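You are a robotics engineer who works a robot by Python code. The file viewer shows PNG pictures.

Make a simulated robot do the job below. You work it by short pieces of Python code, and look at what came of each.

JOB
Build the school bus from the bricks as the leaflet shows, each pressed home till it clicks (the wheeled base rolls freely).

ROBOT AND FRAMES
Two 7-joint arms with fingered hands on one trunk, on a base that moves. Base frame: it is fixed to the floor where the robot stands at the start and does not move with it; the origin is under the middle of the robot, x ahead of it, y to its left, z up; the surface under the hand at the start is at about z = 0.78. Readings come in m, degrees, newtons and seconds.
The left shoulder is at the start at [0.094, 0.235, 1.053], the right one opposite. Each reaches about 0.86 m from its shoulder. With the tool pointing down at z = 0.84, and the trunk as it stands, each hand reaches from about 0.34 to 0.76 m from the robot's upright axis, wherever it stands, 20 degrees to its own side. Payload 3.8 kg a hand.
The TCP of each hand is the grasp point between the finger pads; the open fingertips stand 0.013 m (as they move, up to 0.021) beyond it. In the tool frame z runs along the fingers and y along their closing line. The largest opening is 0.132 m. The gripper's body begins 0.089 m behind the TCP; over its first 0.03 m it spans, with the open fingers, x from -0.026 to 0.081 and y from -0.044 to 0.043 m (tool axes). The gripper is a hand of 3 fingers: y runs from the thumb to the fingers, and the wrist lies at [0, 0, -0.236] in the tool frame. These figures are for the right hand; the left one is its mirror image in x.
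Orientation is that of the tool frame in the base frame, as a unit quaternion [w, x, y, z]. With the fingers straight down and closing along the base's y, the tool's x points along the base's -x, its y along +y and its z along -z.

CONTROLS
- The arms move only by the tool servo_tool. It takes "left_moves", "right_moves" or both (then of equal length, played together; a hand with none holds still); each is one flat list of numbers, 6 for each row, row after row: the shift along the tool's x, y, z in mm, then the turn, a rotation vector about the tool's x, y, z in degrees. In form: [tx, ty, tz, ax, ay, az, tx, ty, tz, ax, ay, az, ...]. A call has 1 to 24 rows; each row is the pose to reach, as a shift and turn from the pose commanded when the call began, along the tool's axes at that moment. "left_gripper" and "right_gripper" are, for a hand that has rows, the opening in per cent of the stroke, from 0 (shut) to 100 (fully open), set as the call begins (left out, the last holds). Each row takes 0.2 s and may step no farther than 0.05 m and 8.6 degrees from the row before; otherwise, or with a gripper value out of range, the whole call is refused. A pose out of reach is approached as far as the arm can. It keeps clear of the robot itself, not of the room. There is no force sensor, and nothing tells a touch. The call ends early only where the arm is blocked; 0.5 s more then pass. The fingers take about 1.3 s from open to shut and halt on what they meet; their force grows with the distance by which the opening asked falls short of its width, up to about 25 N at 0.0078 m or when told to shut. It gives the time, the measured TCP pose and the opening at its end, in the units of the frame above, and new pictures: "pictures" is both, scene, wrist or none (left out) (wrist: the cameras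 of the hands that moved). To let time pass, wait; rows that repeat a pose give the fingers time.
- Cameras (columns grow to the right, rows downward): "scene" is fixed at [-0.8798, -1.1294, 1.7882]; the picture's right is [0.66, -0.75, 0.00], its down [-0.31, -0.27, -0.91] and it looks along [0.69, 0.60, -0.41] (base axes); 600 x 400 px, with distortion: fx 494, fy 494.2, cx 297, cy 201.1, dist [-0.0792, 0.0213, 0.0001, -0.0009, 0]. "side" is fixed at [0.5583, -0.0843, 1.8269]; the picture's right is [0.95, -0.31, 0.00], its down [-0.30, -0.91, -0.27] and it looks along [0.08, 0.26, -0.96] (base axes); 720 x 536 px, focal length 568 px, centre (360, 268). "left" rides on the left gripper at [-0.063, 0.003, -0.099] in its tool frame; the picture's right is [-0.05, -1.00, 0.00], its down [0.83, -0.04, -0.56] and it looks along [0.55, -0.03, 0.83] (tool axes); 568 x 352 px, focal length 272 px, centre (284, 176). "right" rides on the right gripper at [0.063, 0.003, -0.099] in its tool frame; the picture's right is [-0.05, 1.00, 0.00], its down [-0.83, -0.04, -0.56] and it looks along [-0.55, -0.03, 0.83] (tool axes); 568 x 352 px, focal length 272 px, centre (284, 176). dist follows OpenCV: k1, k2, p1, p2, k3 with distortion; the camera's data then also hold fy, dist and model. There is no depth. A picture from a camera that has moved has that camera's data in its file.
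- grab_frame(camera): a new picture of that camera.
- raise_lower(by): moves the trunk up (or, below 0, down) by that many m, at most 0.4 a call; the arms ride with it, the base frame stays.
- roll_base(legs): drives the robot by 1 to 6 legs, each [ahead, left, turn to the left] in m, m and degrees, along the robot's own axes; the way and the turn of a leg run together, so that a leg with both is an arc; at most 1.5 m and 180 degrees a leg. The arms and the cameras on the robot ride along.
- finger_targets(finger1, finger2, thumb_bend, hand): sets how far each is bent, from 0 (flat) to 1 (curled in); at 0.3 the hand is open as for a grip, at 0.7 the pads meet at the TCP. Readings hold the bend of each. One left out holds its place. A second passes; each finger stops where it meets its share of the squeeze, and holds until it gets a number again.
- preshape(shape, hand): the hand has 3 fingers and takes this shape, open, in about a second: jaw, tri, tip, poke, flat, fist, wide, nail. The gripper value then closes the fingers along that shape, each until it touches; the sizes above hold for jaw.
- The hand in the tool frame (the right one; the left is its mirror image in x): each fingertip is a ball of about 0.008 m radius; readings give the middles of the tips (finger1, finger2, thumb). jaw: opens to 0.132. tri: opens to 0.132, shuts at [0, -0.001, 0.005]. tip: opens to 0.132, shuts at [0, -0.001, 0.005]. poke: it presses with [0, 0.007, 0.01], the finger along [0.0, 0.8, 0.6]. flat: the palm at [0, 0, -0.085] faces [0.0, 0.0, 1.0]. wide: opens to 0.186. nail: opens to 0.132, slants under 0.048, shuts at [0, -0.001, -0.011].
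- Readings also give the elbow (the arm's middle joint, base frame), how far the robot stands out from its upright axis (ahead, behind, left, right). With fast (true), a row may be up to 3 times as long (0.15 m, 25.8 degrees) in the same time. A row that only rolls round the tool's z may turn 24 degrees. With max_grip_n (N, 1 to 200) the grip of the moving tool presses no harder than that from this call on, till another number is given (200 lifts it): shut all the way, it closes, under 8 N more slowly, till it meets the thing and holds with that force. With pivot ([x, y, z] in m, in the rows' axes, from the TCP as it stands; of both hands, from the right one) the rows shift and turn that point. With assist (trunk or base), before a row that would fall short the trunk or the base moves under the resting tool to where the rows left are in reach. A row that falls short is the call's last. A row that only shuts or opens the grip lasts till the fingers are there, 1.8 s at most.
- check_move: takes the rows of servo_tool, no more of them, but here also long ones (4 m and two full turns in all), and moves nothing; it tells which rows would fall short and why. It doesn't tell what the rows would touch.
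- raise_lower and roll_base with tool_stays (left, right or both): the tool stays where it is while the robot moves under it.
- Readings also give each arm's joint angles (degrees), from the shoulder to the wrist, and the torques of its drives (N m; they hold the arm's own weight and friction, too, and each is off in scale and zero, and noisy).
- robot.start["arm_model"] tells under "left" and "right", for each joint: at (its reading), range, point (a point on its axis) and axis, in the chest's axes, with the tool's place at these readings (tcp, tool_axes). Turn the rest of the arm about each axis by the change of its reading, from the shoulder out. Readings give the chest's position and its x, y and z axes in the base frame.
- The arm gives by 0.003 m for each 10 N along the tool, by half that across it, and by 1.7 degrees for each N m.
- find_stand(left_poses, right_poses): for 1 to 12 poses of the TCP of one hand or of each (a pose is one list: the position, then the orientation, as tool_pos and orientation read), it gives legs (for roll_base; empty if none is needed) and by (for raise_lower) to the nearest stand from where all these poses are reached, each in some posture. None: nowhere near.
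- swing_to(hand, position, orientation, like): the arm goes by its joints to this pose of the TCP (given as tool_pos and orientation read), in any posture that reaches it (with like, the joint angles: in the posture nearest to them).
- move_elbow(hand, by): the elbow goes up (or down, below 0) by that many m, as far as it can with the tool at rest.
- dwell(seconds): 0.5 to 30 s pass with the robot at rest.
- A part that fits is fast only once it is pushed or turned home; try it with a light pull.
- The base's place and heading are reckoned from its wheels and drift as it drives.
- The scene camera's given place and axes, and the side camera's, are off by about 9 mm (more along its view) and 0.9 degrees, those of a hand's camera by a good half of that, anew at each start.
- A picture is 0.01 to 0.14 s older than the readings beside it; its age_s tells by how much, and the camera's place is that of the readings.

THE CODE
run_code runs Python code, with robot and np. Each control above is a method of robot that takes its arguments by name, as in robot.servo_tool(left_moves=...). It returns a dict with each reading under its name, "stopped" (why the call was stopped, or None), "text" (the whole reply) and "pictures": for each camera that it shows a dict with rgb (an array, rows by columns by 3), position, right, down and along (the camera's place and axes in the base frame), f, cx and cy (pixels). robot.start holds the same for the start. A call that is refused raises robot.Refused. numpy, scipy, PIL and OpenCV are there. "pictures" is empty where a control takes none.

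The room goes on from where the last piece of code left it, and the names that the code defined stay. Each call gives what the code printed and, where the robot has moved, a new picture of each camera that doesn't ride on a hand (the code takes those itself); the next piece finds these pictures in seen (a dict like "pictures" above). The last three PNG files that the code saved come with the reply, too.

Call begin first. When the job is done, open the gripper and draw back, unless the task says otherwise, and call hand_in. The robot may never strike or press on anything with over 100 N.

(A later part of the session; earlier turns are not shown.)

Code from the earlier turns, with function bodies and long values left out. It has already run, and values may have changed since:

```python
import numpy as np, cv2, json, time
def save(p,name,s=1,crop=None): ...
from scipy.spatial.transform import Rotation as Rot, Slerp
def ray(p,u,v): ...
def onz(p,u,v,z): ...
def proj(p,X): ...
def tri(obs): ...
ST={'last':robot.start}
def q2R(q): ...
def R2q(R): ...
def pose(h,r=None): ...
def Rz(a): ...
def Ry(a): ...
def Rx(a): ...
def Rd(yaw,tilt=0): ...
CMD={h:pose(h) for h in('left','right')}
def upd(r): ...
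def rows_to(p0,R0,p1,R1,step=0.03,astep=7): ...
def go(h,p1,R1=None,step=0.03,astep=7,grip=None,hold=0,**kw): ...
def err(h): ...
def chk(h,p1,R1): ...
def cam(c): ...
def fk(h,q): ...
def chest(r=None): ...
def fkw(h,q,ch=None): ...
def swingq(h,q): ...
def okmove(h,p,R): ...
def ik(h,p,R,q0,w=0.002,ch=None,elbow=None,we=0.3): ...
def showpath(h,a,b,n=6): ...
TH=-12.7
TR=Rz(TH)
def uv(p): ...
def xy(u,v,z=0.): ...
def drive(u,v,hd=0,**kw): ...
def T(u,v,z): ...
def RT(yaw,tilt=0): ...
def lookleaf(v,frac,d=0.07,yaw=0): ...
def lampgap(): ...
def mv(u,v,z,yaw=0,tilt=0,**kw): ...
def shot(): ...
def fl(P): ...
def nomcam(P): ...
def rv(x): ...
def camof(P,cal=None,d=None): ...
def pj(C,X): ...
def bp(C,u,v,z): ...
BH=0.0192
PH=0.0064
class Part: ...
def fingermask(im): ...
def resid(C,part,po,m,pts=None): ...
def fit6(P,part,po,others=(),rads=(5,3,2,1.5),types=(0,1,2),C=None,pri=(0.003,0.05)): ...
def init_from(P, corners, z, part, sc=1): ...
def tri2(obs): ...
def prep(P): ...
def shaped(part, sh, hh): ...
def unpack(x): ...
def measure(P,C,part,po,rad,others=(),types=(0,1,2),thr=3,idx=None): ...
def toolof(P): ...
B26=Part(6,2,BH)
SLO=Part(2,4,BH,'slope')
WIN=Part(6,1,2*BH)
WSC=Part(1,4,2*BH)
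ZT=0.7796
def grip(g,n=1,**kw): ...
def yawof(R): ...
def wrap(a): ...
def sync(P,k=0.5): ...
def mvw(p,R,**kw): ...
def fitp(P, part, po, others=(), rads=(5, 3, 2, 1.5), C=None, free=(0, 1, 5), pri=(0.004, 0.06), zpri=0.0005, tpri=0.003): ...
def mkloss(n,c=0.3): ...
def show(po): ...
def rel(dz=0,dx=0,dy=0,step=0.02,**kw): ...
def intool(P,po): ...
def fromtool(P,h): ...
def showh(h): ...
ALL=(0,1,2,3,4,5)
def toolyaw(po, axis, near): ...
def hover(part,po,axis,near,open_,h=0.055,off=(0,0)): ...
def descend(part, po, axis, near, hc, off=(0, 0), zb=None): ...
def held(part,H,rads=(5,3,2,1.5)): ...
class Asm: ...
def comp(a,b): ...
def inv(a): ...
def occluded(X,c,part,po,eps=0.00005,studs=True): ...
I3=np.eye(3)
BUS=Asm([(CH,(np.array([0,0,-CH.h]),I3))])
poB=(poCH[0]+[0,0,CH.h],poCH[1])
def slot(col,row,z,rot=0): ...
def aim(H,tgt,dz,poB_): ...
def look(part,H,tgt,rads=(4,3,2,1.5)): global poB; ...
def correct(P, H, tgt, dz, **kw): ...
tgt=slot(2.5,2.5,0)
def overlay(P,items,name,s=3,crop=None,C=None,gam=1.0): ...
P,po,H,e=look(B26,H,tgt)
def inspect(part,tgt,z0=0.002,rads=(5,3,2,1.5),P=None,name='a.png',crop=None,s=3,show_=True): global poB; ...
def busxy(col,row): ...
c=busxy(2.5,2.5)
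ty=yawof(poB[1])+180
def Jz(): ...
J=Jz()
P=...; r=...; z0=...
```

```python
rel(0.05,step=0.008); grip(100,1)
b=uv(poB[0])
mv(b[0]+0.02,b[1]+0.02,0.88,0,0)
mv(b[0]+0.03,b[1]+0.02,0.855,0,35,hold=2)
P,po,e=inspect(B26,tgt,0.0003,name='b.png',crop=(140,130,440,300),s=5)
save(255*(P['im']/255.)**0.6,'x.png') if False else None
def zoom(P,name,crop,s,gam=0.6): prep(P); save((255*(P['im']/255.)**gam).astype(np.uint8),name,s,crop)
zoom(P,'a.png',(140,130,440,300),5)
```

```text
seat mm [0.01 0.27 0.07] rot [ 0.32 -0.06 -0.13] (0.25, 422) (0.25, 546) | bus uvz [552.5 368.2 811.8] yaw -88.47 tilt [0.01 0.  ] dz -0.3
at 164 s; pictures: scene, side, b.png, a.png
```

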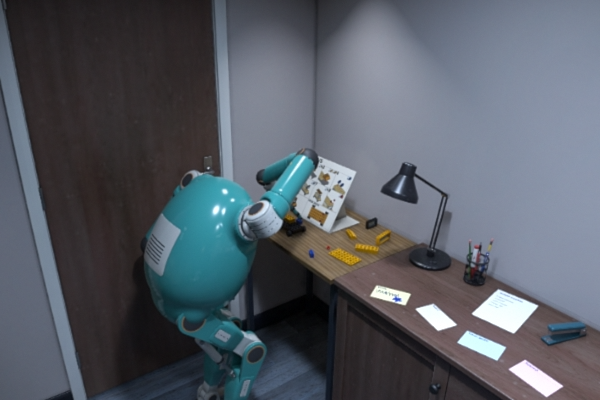

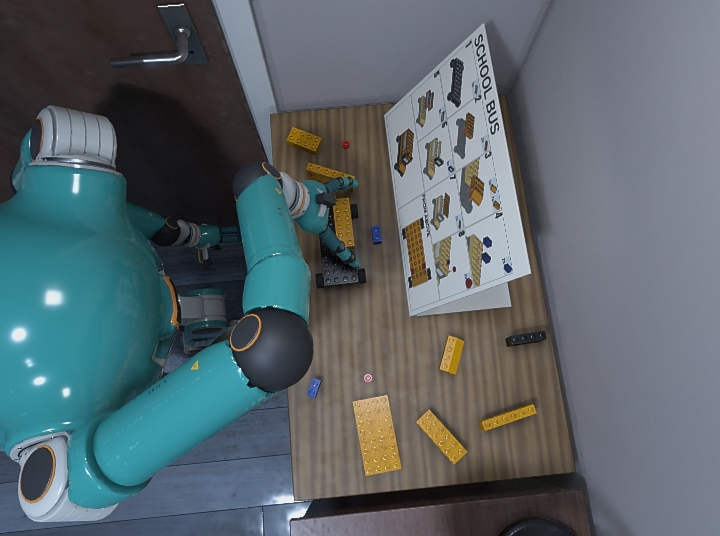

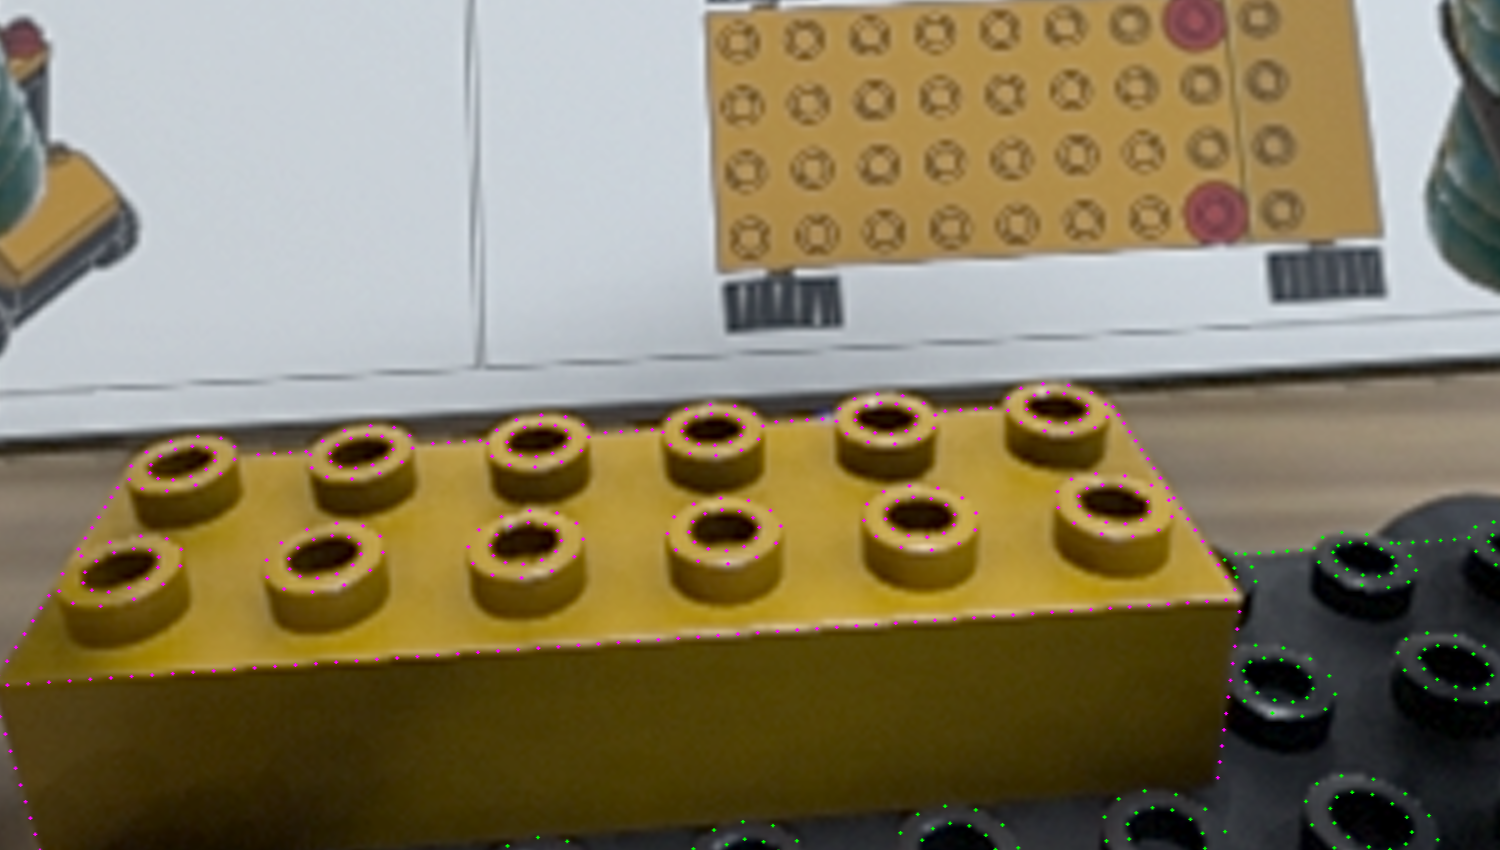

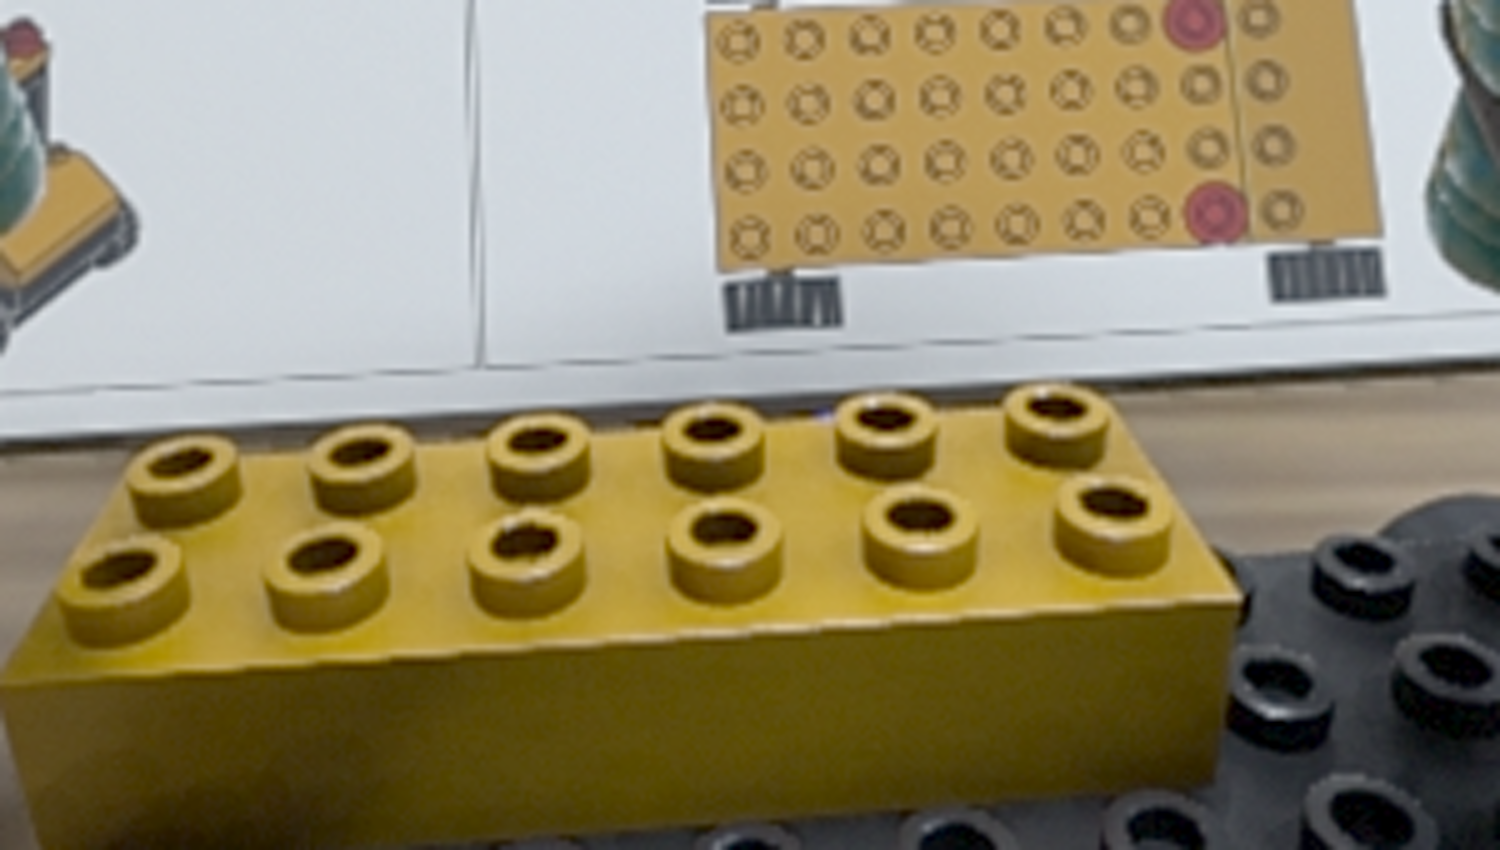

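```python
BUS.add(B26,tgt)
def lampgap(q=None):
    pts=fkw('right',ST['last']['right_joint angles'] if q is None else q)[2]@TR
    d=1
    for c,rr in(((0.61,-0.227,1.125),0.075),((0.63,-0.227,1.2),0.045)):
        for a,b in((pts[1],pts[3]),(pts[3],pts[5])):
            for t in np.linspace(0,1,25): d=min(d,np.linalg.norm(a+(b-a)*t-c)-rr-0.058)
    return round(d,3)
def safe(p1,R1,piece=0.04,**kw):
    p1=np.array(p1,float); p0,R0=CMD['right']
    if not okmove('right',p1,R1): raise RuntimeError('unreachable')
    n=int(max(1,np.ceil(np.linalg.norm(p1-p0)/piece))); w=Rot.from_matrix(R1@R0.T).as_rotvec()
    for i in range(1,n+1):
        if lampgap()<0.065:
            r=upd(robot.move_elbow(hand='right',by=0.04)); print('elbow up',uv(r['right_elbow']),lampgap())
            if lampgap()<0.03: raise RuntimeError('lamp')
        r=go('right',p0+(p1-p0)*i/n,rv(w*i/n)@R0,step=0.025,**kw)
    print('at',uv(r['right_tool_pos']),'elbow',uv(r['right_elbow']),'gap',lampgap(),r['right_joint angles']); return r
mv(0.56,0.33,0.89,0,10)
safe(T(0.6,0.18,0.88),RT(0,0))
safe(T(0.68,0.06,0.88),RT(30,0))
P=shot(); save(fl(P),'a.png',3)
```

```text
at [0.5996 0.1794 0.8801] elbow [ 0.4923 -0.0939  1.1709] gap 0.05 [135.8, 53.7, -95.3, 102.7, 109.1, -77.4, -16.0]
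elbow up [ 0.4785 -0.0746  1.2138] 0.086
elbow up [ 0.4635 -0.0838  1.237 ] 0.099
at [0.6782 0.0613 0.8802] elbow [ 0.4623 -0.1223  1.2086] gap 0.052 [145.1, 60.4, -119.7, 89.9, 120.7, -69.2, -74.1]
at 174 s; pictures: scene, side, a.png
```

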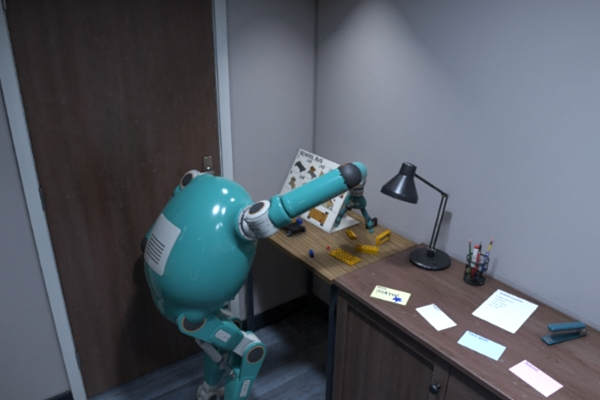

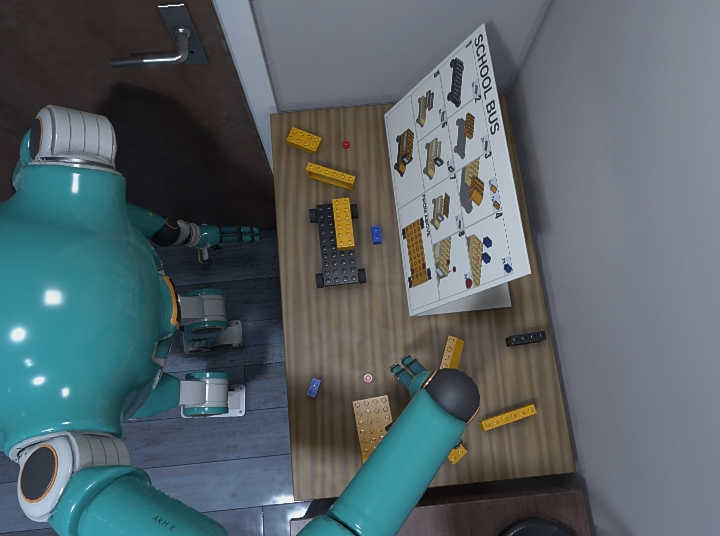

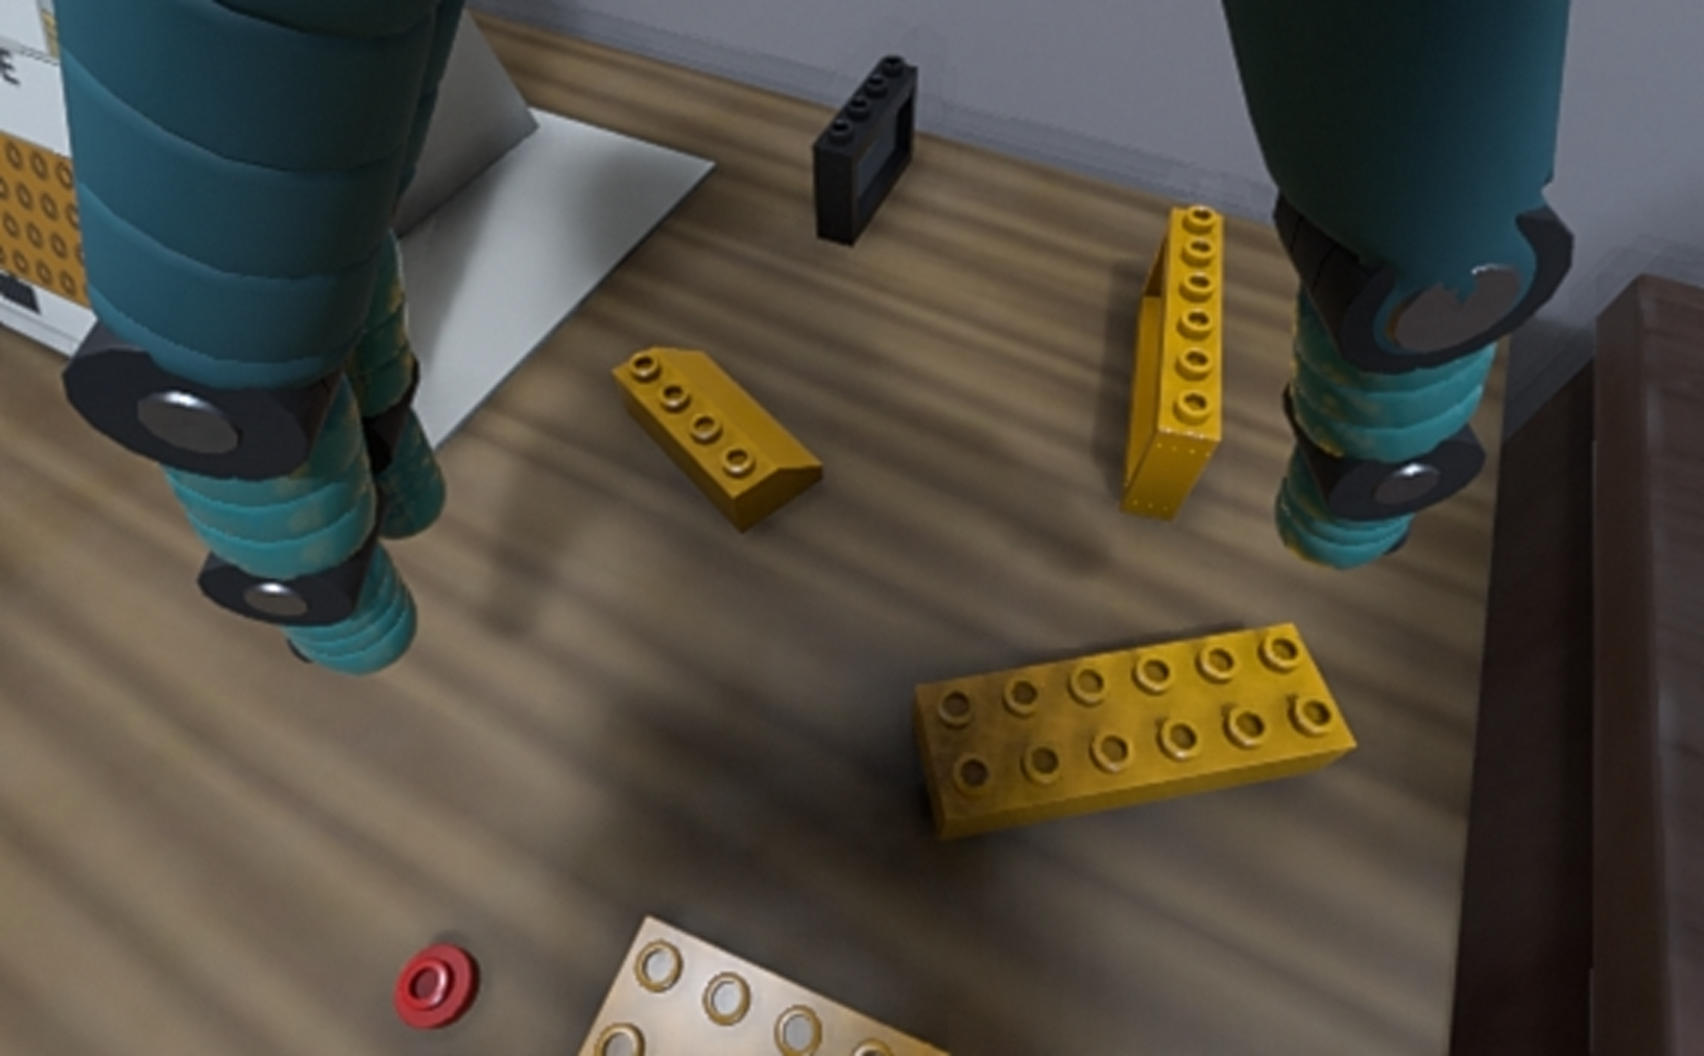

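```python
PO={}
PO['b26b']=fitp(P,B26,init_from(P,[(917,686),(1294,623),(1357,744),(940,822)],ZT+BH,B26,3))[0]
PO['win2']=fitp(P,WIN,init_from(P,[(1157,432),(1171,209),(1223,210),(1221,441)],ZT+2*BH,WIN,3))[0]
PO['wsc']=fitp(P,WSC,init_from(P,[(813,146),(851,153),(918,68),(886,62)],ZT+2*BH,WSC,3))[0]
s0=init_from(P,[(732,498),(780,469),(654,347),(612,371)],ZT+BH,SLO,3); PO['slope']=fitp(P,SLO,(s0[0]+s0[1][:,0]*0.008,s0[1]))[0]
for k,v in PO.items(): print(k,show(v))
overlay(P,[(B26,PO['b26b']),(WIN,PO['win2']),(WSC,PO['wsc']),(SLO,PO['slope'])],'a.png',5,(190,10,470,290),gam=0.7)
C=camof(P); print('cabinet edge',uv(bp(C,1596/3,320/3,0.81)),uv(bp(C,1590/3,1000/3,0.81)),'table edge',uv(bp(C,1500/3,450/3,ZT)),'wall',uv(bp(C,1000/3,150/3,ZT)),'red',uv(bp(C,437/3,987/3,ZT+PH)))
po=PO['b26b']; y=toolyaw(po,0,30)
safe(po[0]+[0,0,0.06],Rd(y),piece=0.025,grip=86)
```

```text
b26b uvz [706.8   3.9 780.1] yaw -53.04 tilt [-0.25 -0.07]
win2 uvz [825.6  25.3 779.1] yaw 12.73 tilt [-0.15  0.29]
wsc uvz [881.8 160.4 778.8] yaw -86.22 tilt [ 0.02 -0.16]
slope uvz [744.8 143.3 779.7] yaw -22.18 tilt [-0.2 -0. ]
cabinet edge [ 0.8847 -0.0835  0.81  ] [ 0.6867 -0.0849  0.81  ] table edge [ 0.8532 -0.0774  0.7796] wall [0.9346 0.1225 0.7796] red [0.5886 0.1144 0.786 ]
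elbow up [ 0.4568 -0.0916  1.2454] 0.083
elbow up [ 0.4598 -0.0768  1.251 ] 0.085
elbow up [ 0.4598 -0.0879  1.2396] 0.067
at [0.7056 0.0042 0.8417] elbow [ 0.4653 -0.0976  1.2245] gap 0.047 [150.0, 54.5, -143.0, 83.2, 136.9, -56.7, -99.0]
at 179 s; pictures: scene, side, a.png
```

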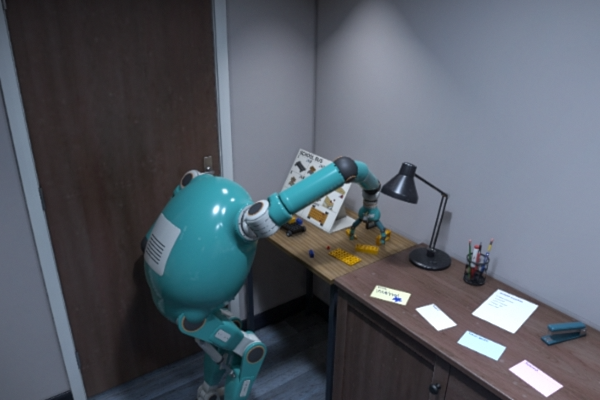

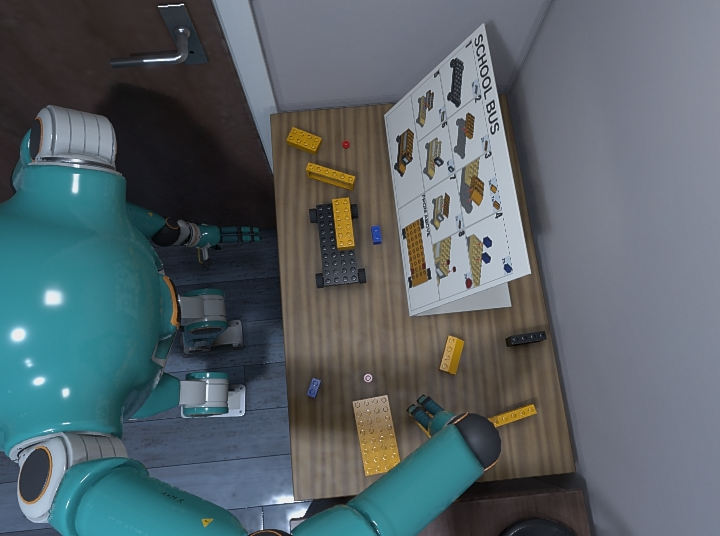

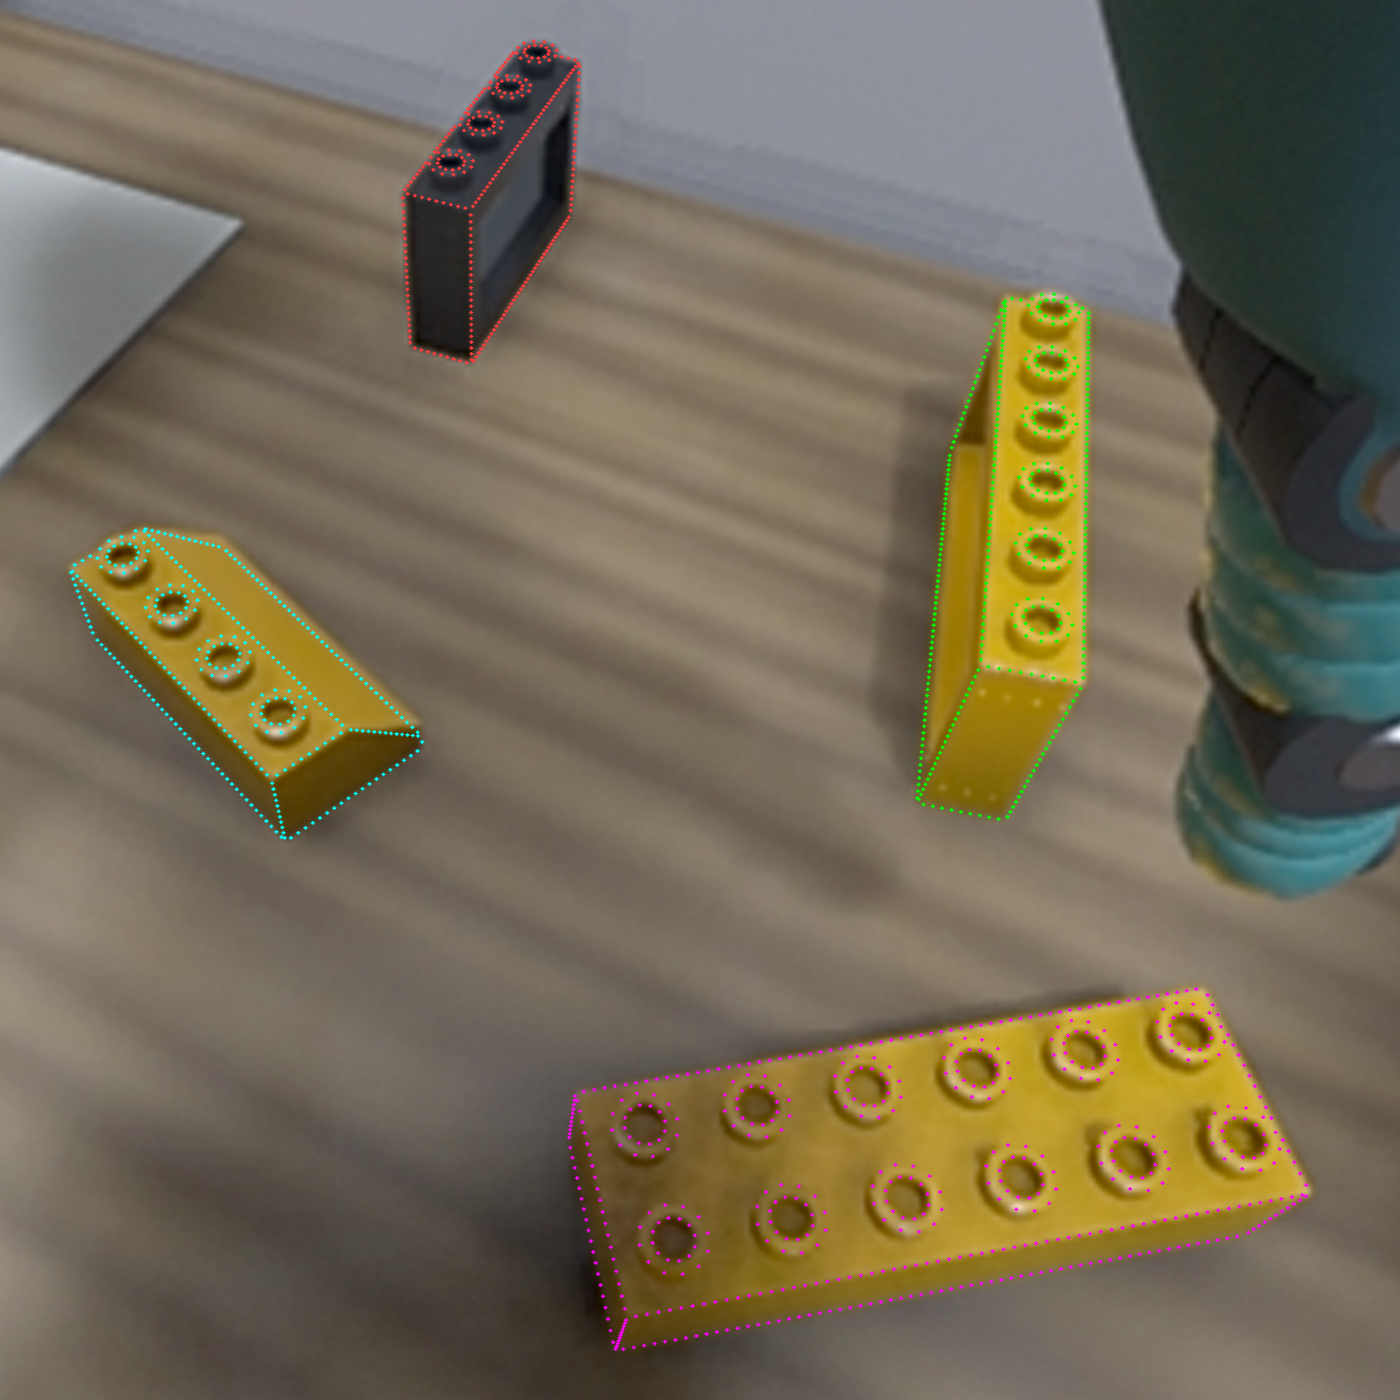

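```python
P=shot();sync(P); po,q=fitp(P,B26,po); print(show(po),q)
mvw([po[0][0],po[0][1],ZT+0.035],Rd(toolyaw(po,0,30)),step=0.015,grip=82); print(lampgap())
P,po,H=descend(B26,po,0,30,0.0125); print(lampgap())
if abs(H[0][0])>0.0004 or abs(H[0][1])>0.0008:
    p,R=CMD['right']; go('right',p+R@[H[0][0],H[0][1],0],R,hold=2); P,po,H=held(B26,H)
r=grip(0,2,max_grip_n=5); print(r['right_fingertips'])
P,po,H=held(B26,H)
r=rel(0.003,hold=1); P,po,H=held(B26,H)
for i in range(2):
    upd(robot.dwell(seconds=1.5)); P,po,H=held(B26,H)
print(ST['last']['right_fingertips'],lampgap())
overlay(P,[(B26,po)],'a.png',3);
```

```text
uvz [707.1   3.2 780.5] yaw -53.15 tilt [-0.33 -0.1 ] (0.21, 520)
0.032
down in tool [-1.19  1.03 16.8 ] up [0.36 0.11] xaxis [-0.0041 -1.     -0.002 ] (0.21, 489)
0.026
t 181.2 w 0.1078 in tool [ 0.52 -0.47 17.05] up [0.36 0.06] xaxis [-0.0045 -1.     -0.0011] (0.21, 490)
[[0.0119, 0.0521, 0.0043], [-0.012, 0.0523, 0.0047], [-0.0001, -0.0566, 0.0037]]
t 182.7 w 0.0899 in tool [ 0.34 -1.64 16.68] up [ 0.45 -0.15] xaxis [-0.0049 -1.      0.0025] (0.22, 458)
t 183.2 w 0.0895 in tool [ 0.4  -1.87 16.44] up [0.37 0.09] xaxis [-0.0044 -1.     -0.0016] (0.21, 453)
t 184.7 w 0.0895 in tool [ 0.37 -1.86 16.43] up [0.43 0.07] xaxis [-0.0045 -1.     -0.0013] (0.22, 458)
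t 186.2 w 0.0895 in tool [ 0.39 -1.87 16.43] up [0.38 0.09] xaxis [-0.0042 -1.     -0.0015] (0.21, 453)
[[0.0119, 0.0521, 0.0043], [-0.012, 0.0523, 0.0047], [-0.0001, -0.0566, 0.0037]] 0.022
at 186 s; pictures: scene, side, a.png
```

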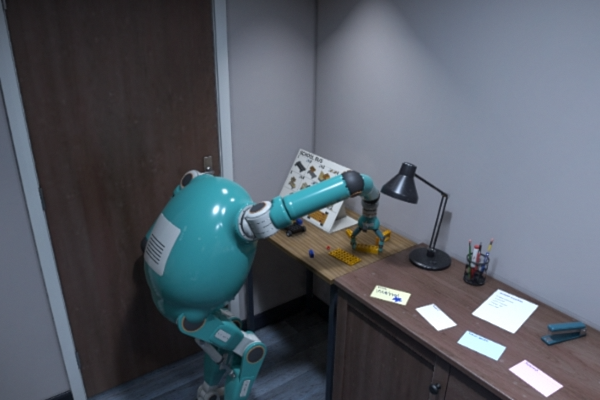

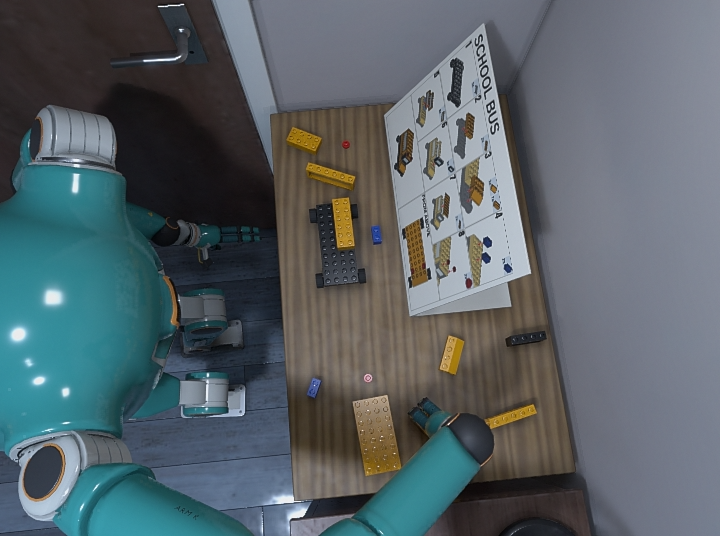

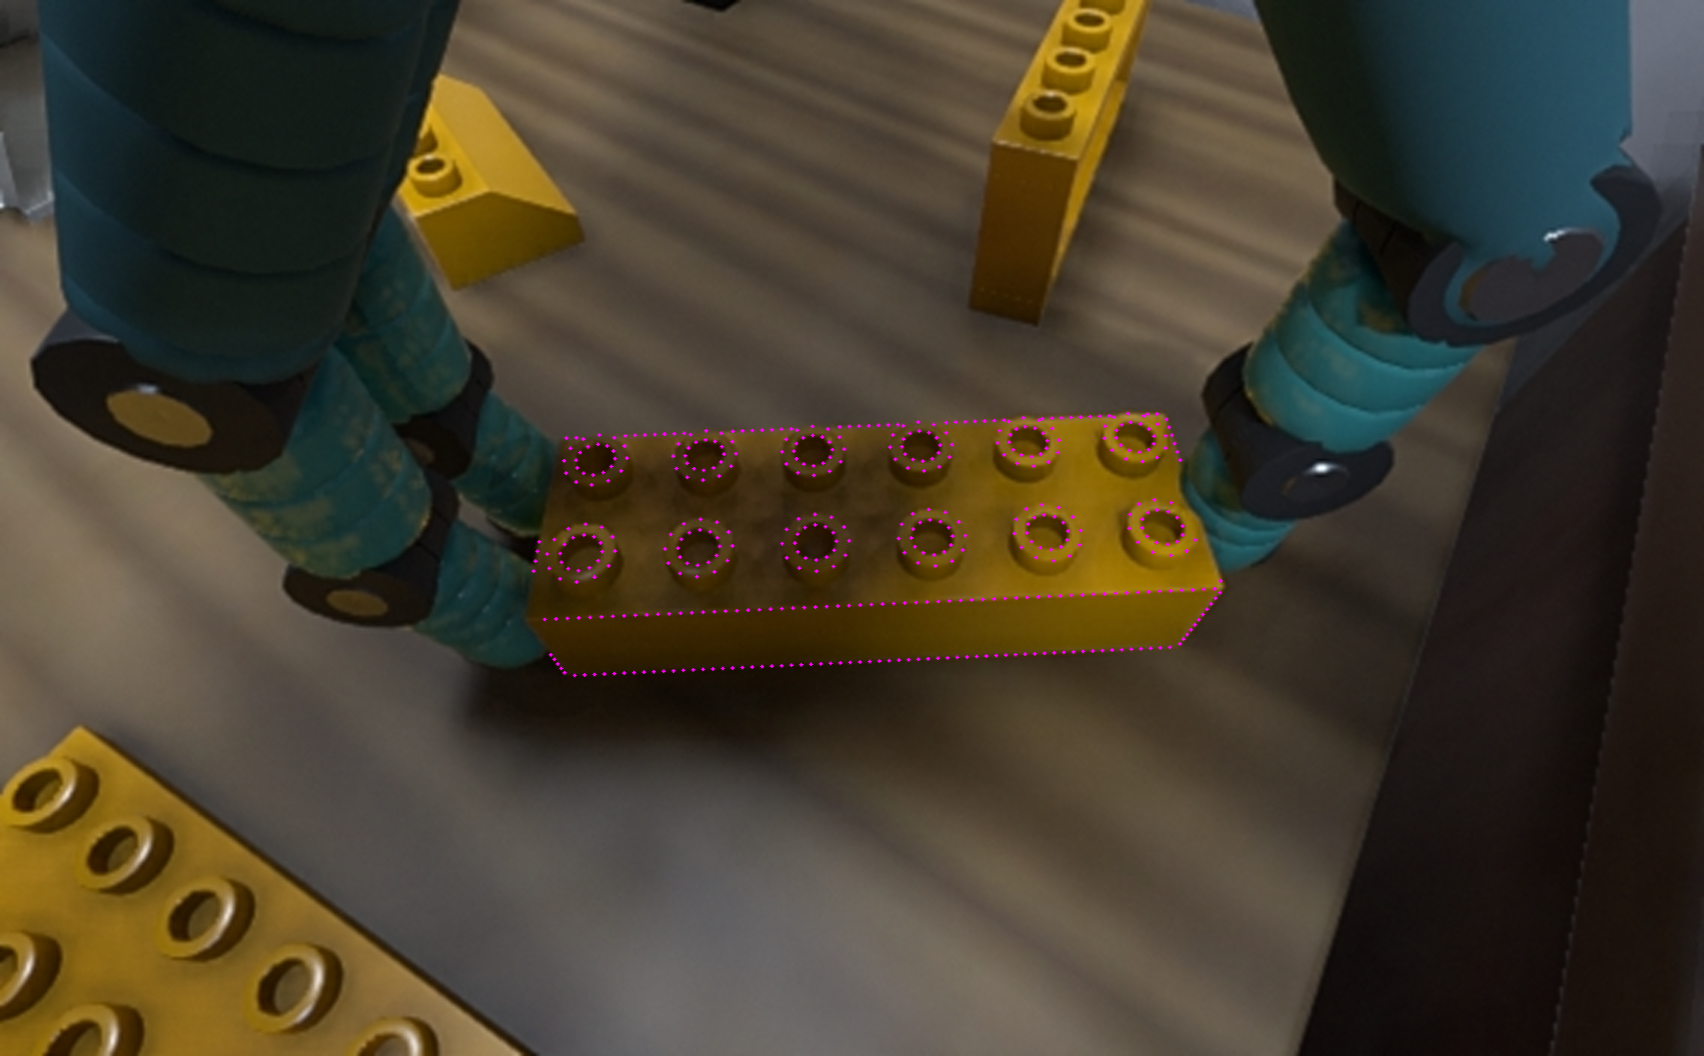

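```python
r=upd(robot.move_elbow(hand='right',by=0.06)); print(lampgap())
p,R=CMD['right']; go('right',p+T(0,0.02,0.04),R,step=0.015); print(lampgap())
safe(T(0.65,0.14,0.88),R,piece=0.05)
P,po,H=held(B26,H)
tgt=slot(2.5,0.5,0)
p,R=aim(H,tgt,0.045,poB); print(uv(p),yawof(R)-TH+180); mvw(p,R,step=0.025,astep=5,hold=2)
P,po,H,e=look(B26,H,tgt,rads=(6,4,3,2,1.5))
off=lambda t,dx,dy:(t[0]+[dx,dy,0],t[1])
correct(P,H,off(tgt,0,-0.0015),0.028); P,po,H,e=look(B26,H,tgt)
overlay(P,[(B26,po),(BUS,poB)],'a.png',3,gam=0.7);
```

```text
0.045
0.046
elbow up [ 0.4679 -0.0845  1.2223] 0.062
at [0.6497 0.1387 0.8797] elbow [ 0.4753 -0.0785  1.2222] gap 0.092 [148.5, 51.9, -119.5, 93.9, 123.0, -65.7, -70.5]
t 191.7 w 0.0892 in tool [ 0.02 -1.99 17.  ] up [0.22 0.35] xaxis [-0.0014 -1.     -0.0062] (0.26, 443)
[0.5357 0.4017 0.8738] 361.45613536967045
err mm [ 0.07 -1.15 44.22] rot [ 0.11 -0.26  0.02] (0.2, 466) (0.21, 517) | bus uvz [553.7 367.7 811.6] yaw -88.33 tilt [ 0. -0.] | hand [ 0.3 -2.  16.6] dz -1.4
err mm [-0.43 -1.2  28.05] rot [-0.02  0.24 -0.01] (0.18, 462) (0.24, 619) | bus uvz [553.7 367.9 811.4] yaw -88.41 tilt [-0.01 -0.02] | hand [ 0.4 -2.  16.5] dz -1.7
at 196 s; pictures: scene, side, a.png
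```

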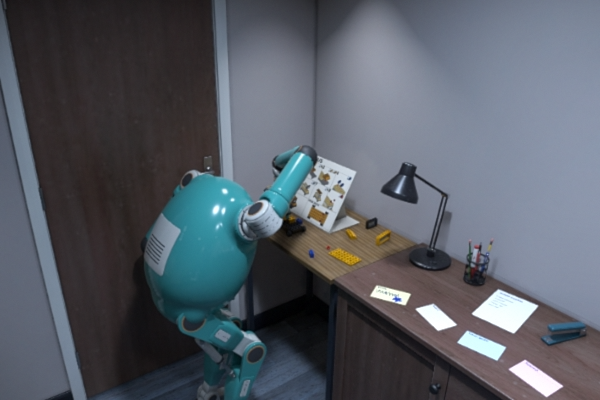

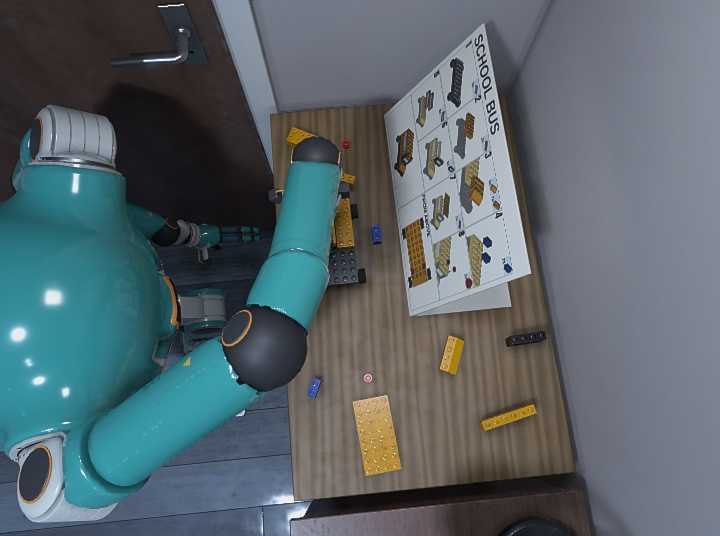

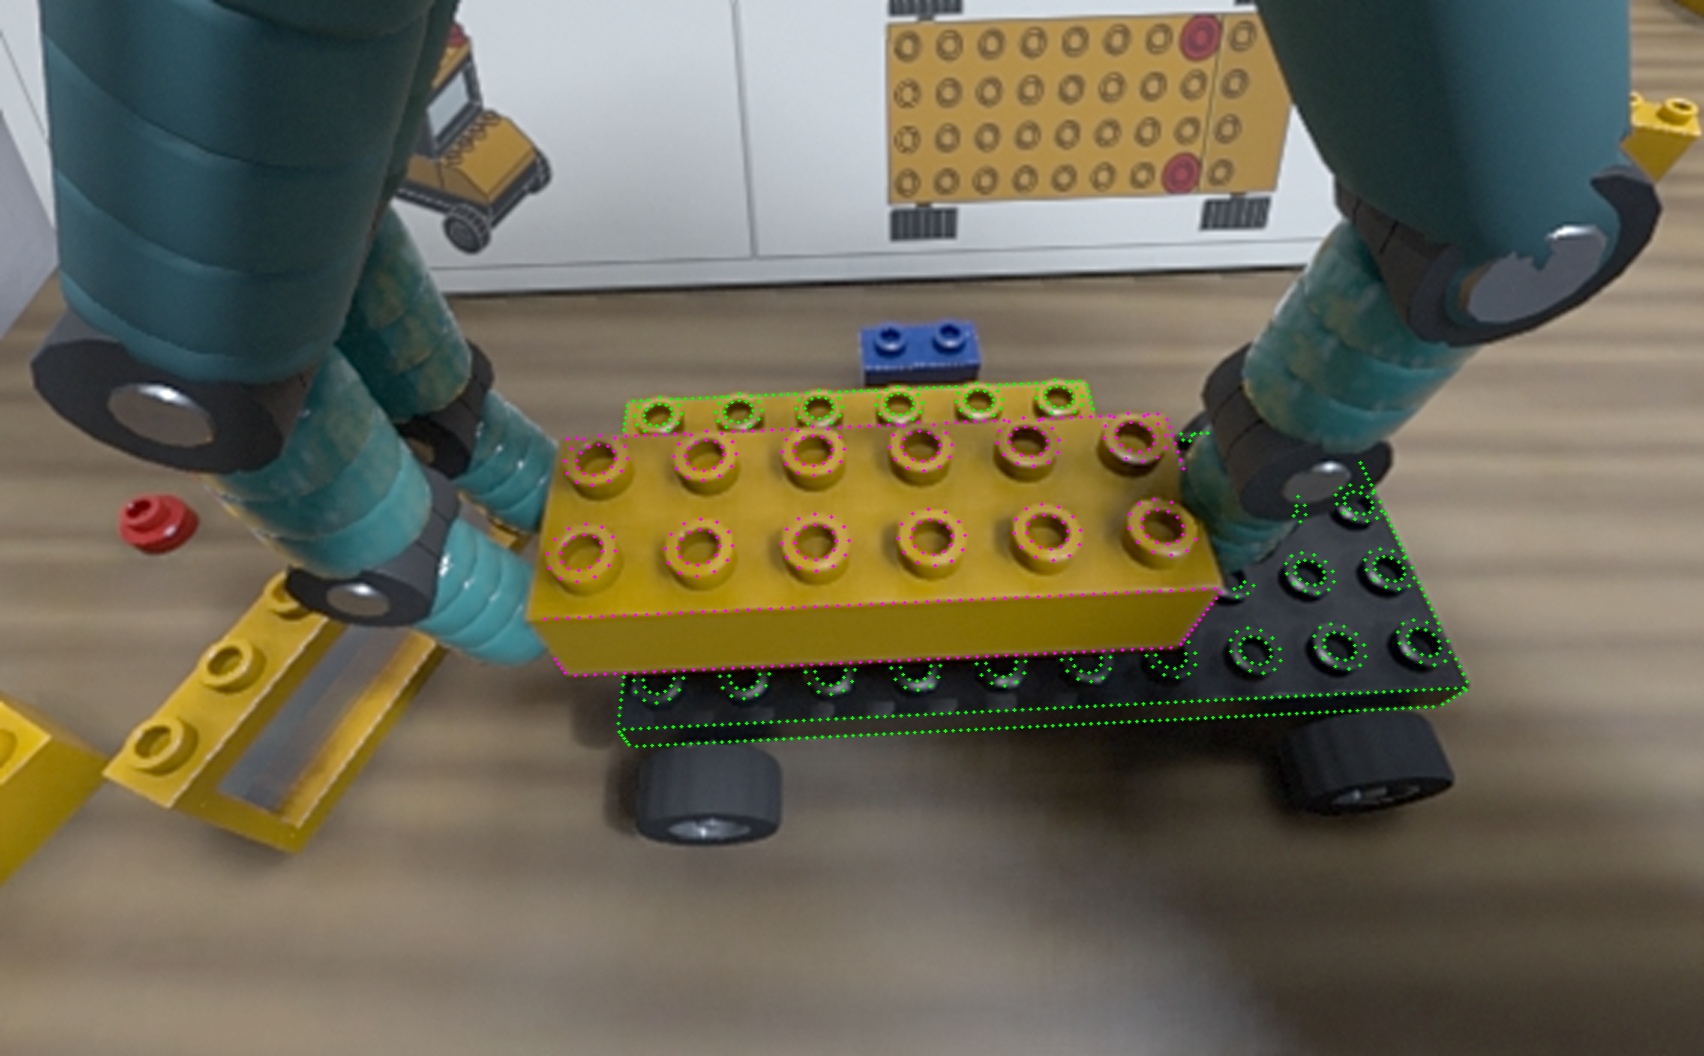

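```python
sync(P,0.8)
for dz,dy in ((0.017,-0.0015),(0.011,-0.001),(0.007,-0.0005)):
    correct(P,H,off(tgt,0,dy),dz); P,po,H,e=look(B26,H,tgt)
overlay(P,[(B26,po),(BUS,poB)],'a.png',4,(110,80,540,300),gam=0.7);
```

```text
err mm [ 0.31 -1.83 18.  ] rot [-0.1   0.35  0.12] (0.18, 462) (0.26, 594) | bus uvz [553.5 367.4 811.1] yaw -88.47 tilt [-0.01 -0.04] | hand [ 0.5 -2.  16.4] dz 0.4
err mm [ 0.19 -0.93 10.19] rot [ 0.   -0.33  0.14] (0.18, 462) (0.25, 688) | bus uvz [553.1 368.4 811.4] yaw -88.35 tilt [-0.01 -0.04] | hand [ 0.5 -1.9 16.4] dz -0.1
err mm [ 0.09 -0.87  7.69] rot [ 0.09 -0.32  0.12] (0.19, 461) (0.24, 724) | bus uvz [554.8 368.  811.8] yaw -88.43 tilt [-0.01 -0.01] | hand [ 0.4 -1.9 16.4] dz 0.9
at 198 s; pictures: scene, side, a.png
```

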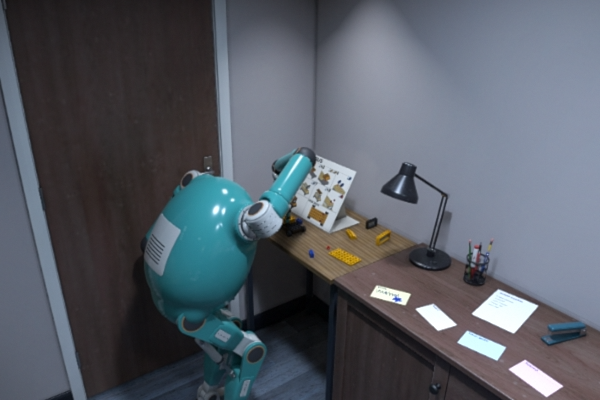

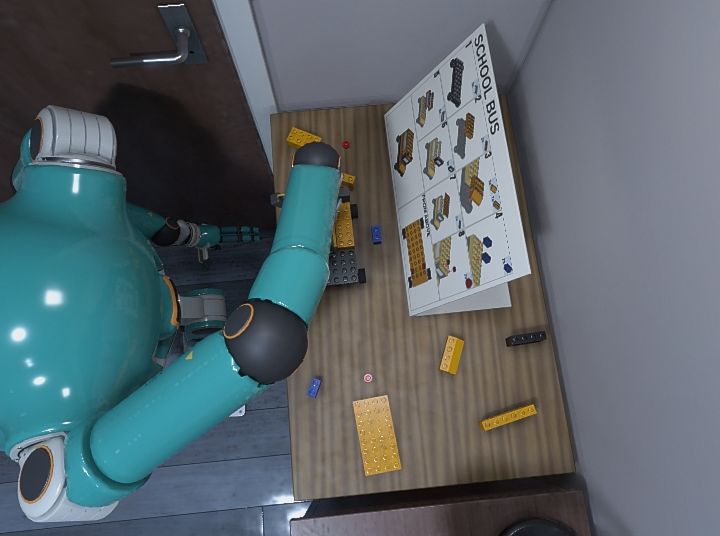

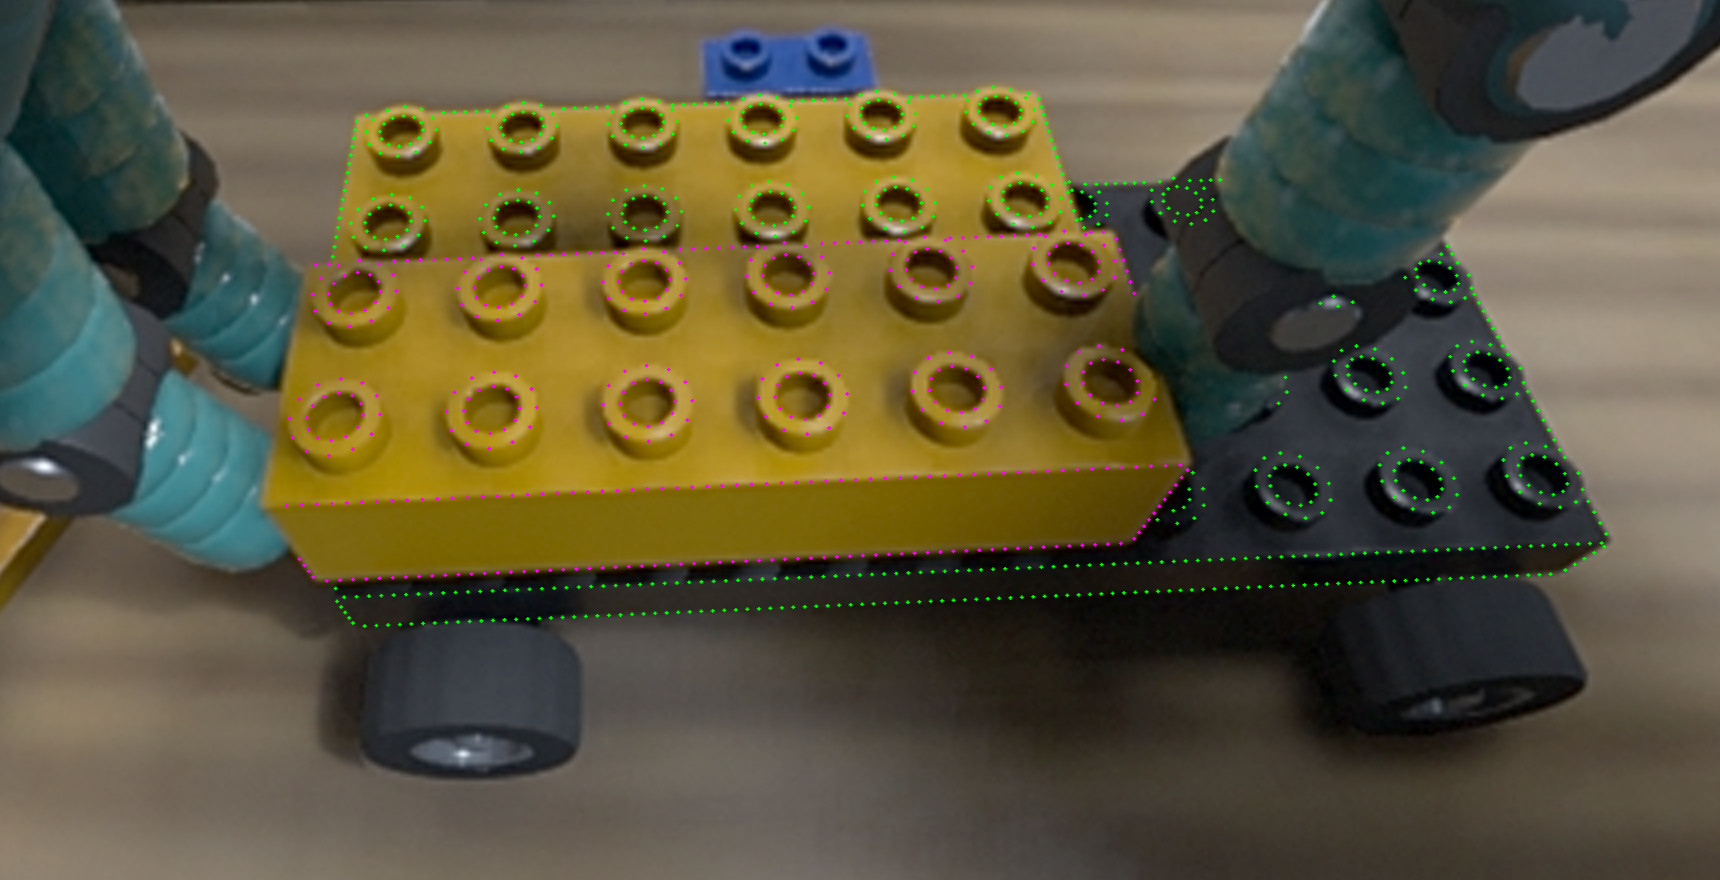

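```python
correct(P,H,off(tgt,0,-0.0001),0.0058); P,po,H,e=look(B26,H,tgt)
for i in range(3):
    r=rel(-0.002,hold=1); P,po,H,e=look(B26,H,tgt)
overlay(P,[(B26,po),(BUS,poB)],'a.png',4,(110,80,540,300),gam=0.7);
```

```text
err mm [-0.21 -1.04  5.47] rot [-0.01  0.36 -0.39] (0.18, 458) (0.24, 708) | bus uvz [553.5 367.1 811.9] yaw -88.54 tilt [-0.01 -0.03] | hand [ 0.4 -1.9 16.4] dz 0.7
err mm [-0.02 -0.05  4.3 ] rot [ 0.36  0.23 -0.19] (0.19, 462) (0.25, 713) | bus uvz [553.  368.2 811.8] yaw -88.60 tilt [-0.01 -0.01] | hand [ 0.3 -2.  16.3] dz 1.2
err mm [-0.01 -0.12  3.85] rot [ 0.05  0.08 -0.05] (0.18, 461) (0.25, 731) | bus uvz [553.3 369.3 810.7] yaw -88.64 tilt [ 0.   -0.01] | hand [ 0.4 -2.1 15.9] dz 1.4
err mm [-0.01 -0.2   3.78] rot [ 0.21  0.08 -0.01] (0.17, 461) (0.25, 720) | bus uvz [552.5 368.7 812.1] yaw -88.60 tilt [-0.01 -0.03] | hand [ 0.3 -2.2 15.2] dz 4.1
at 201 s; pictures: scene, side, a.png
```

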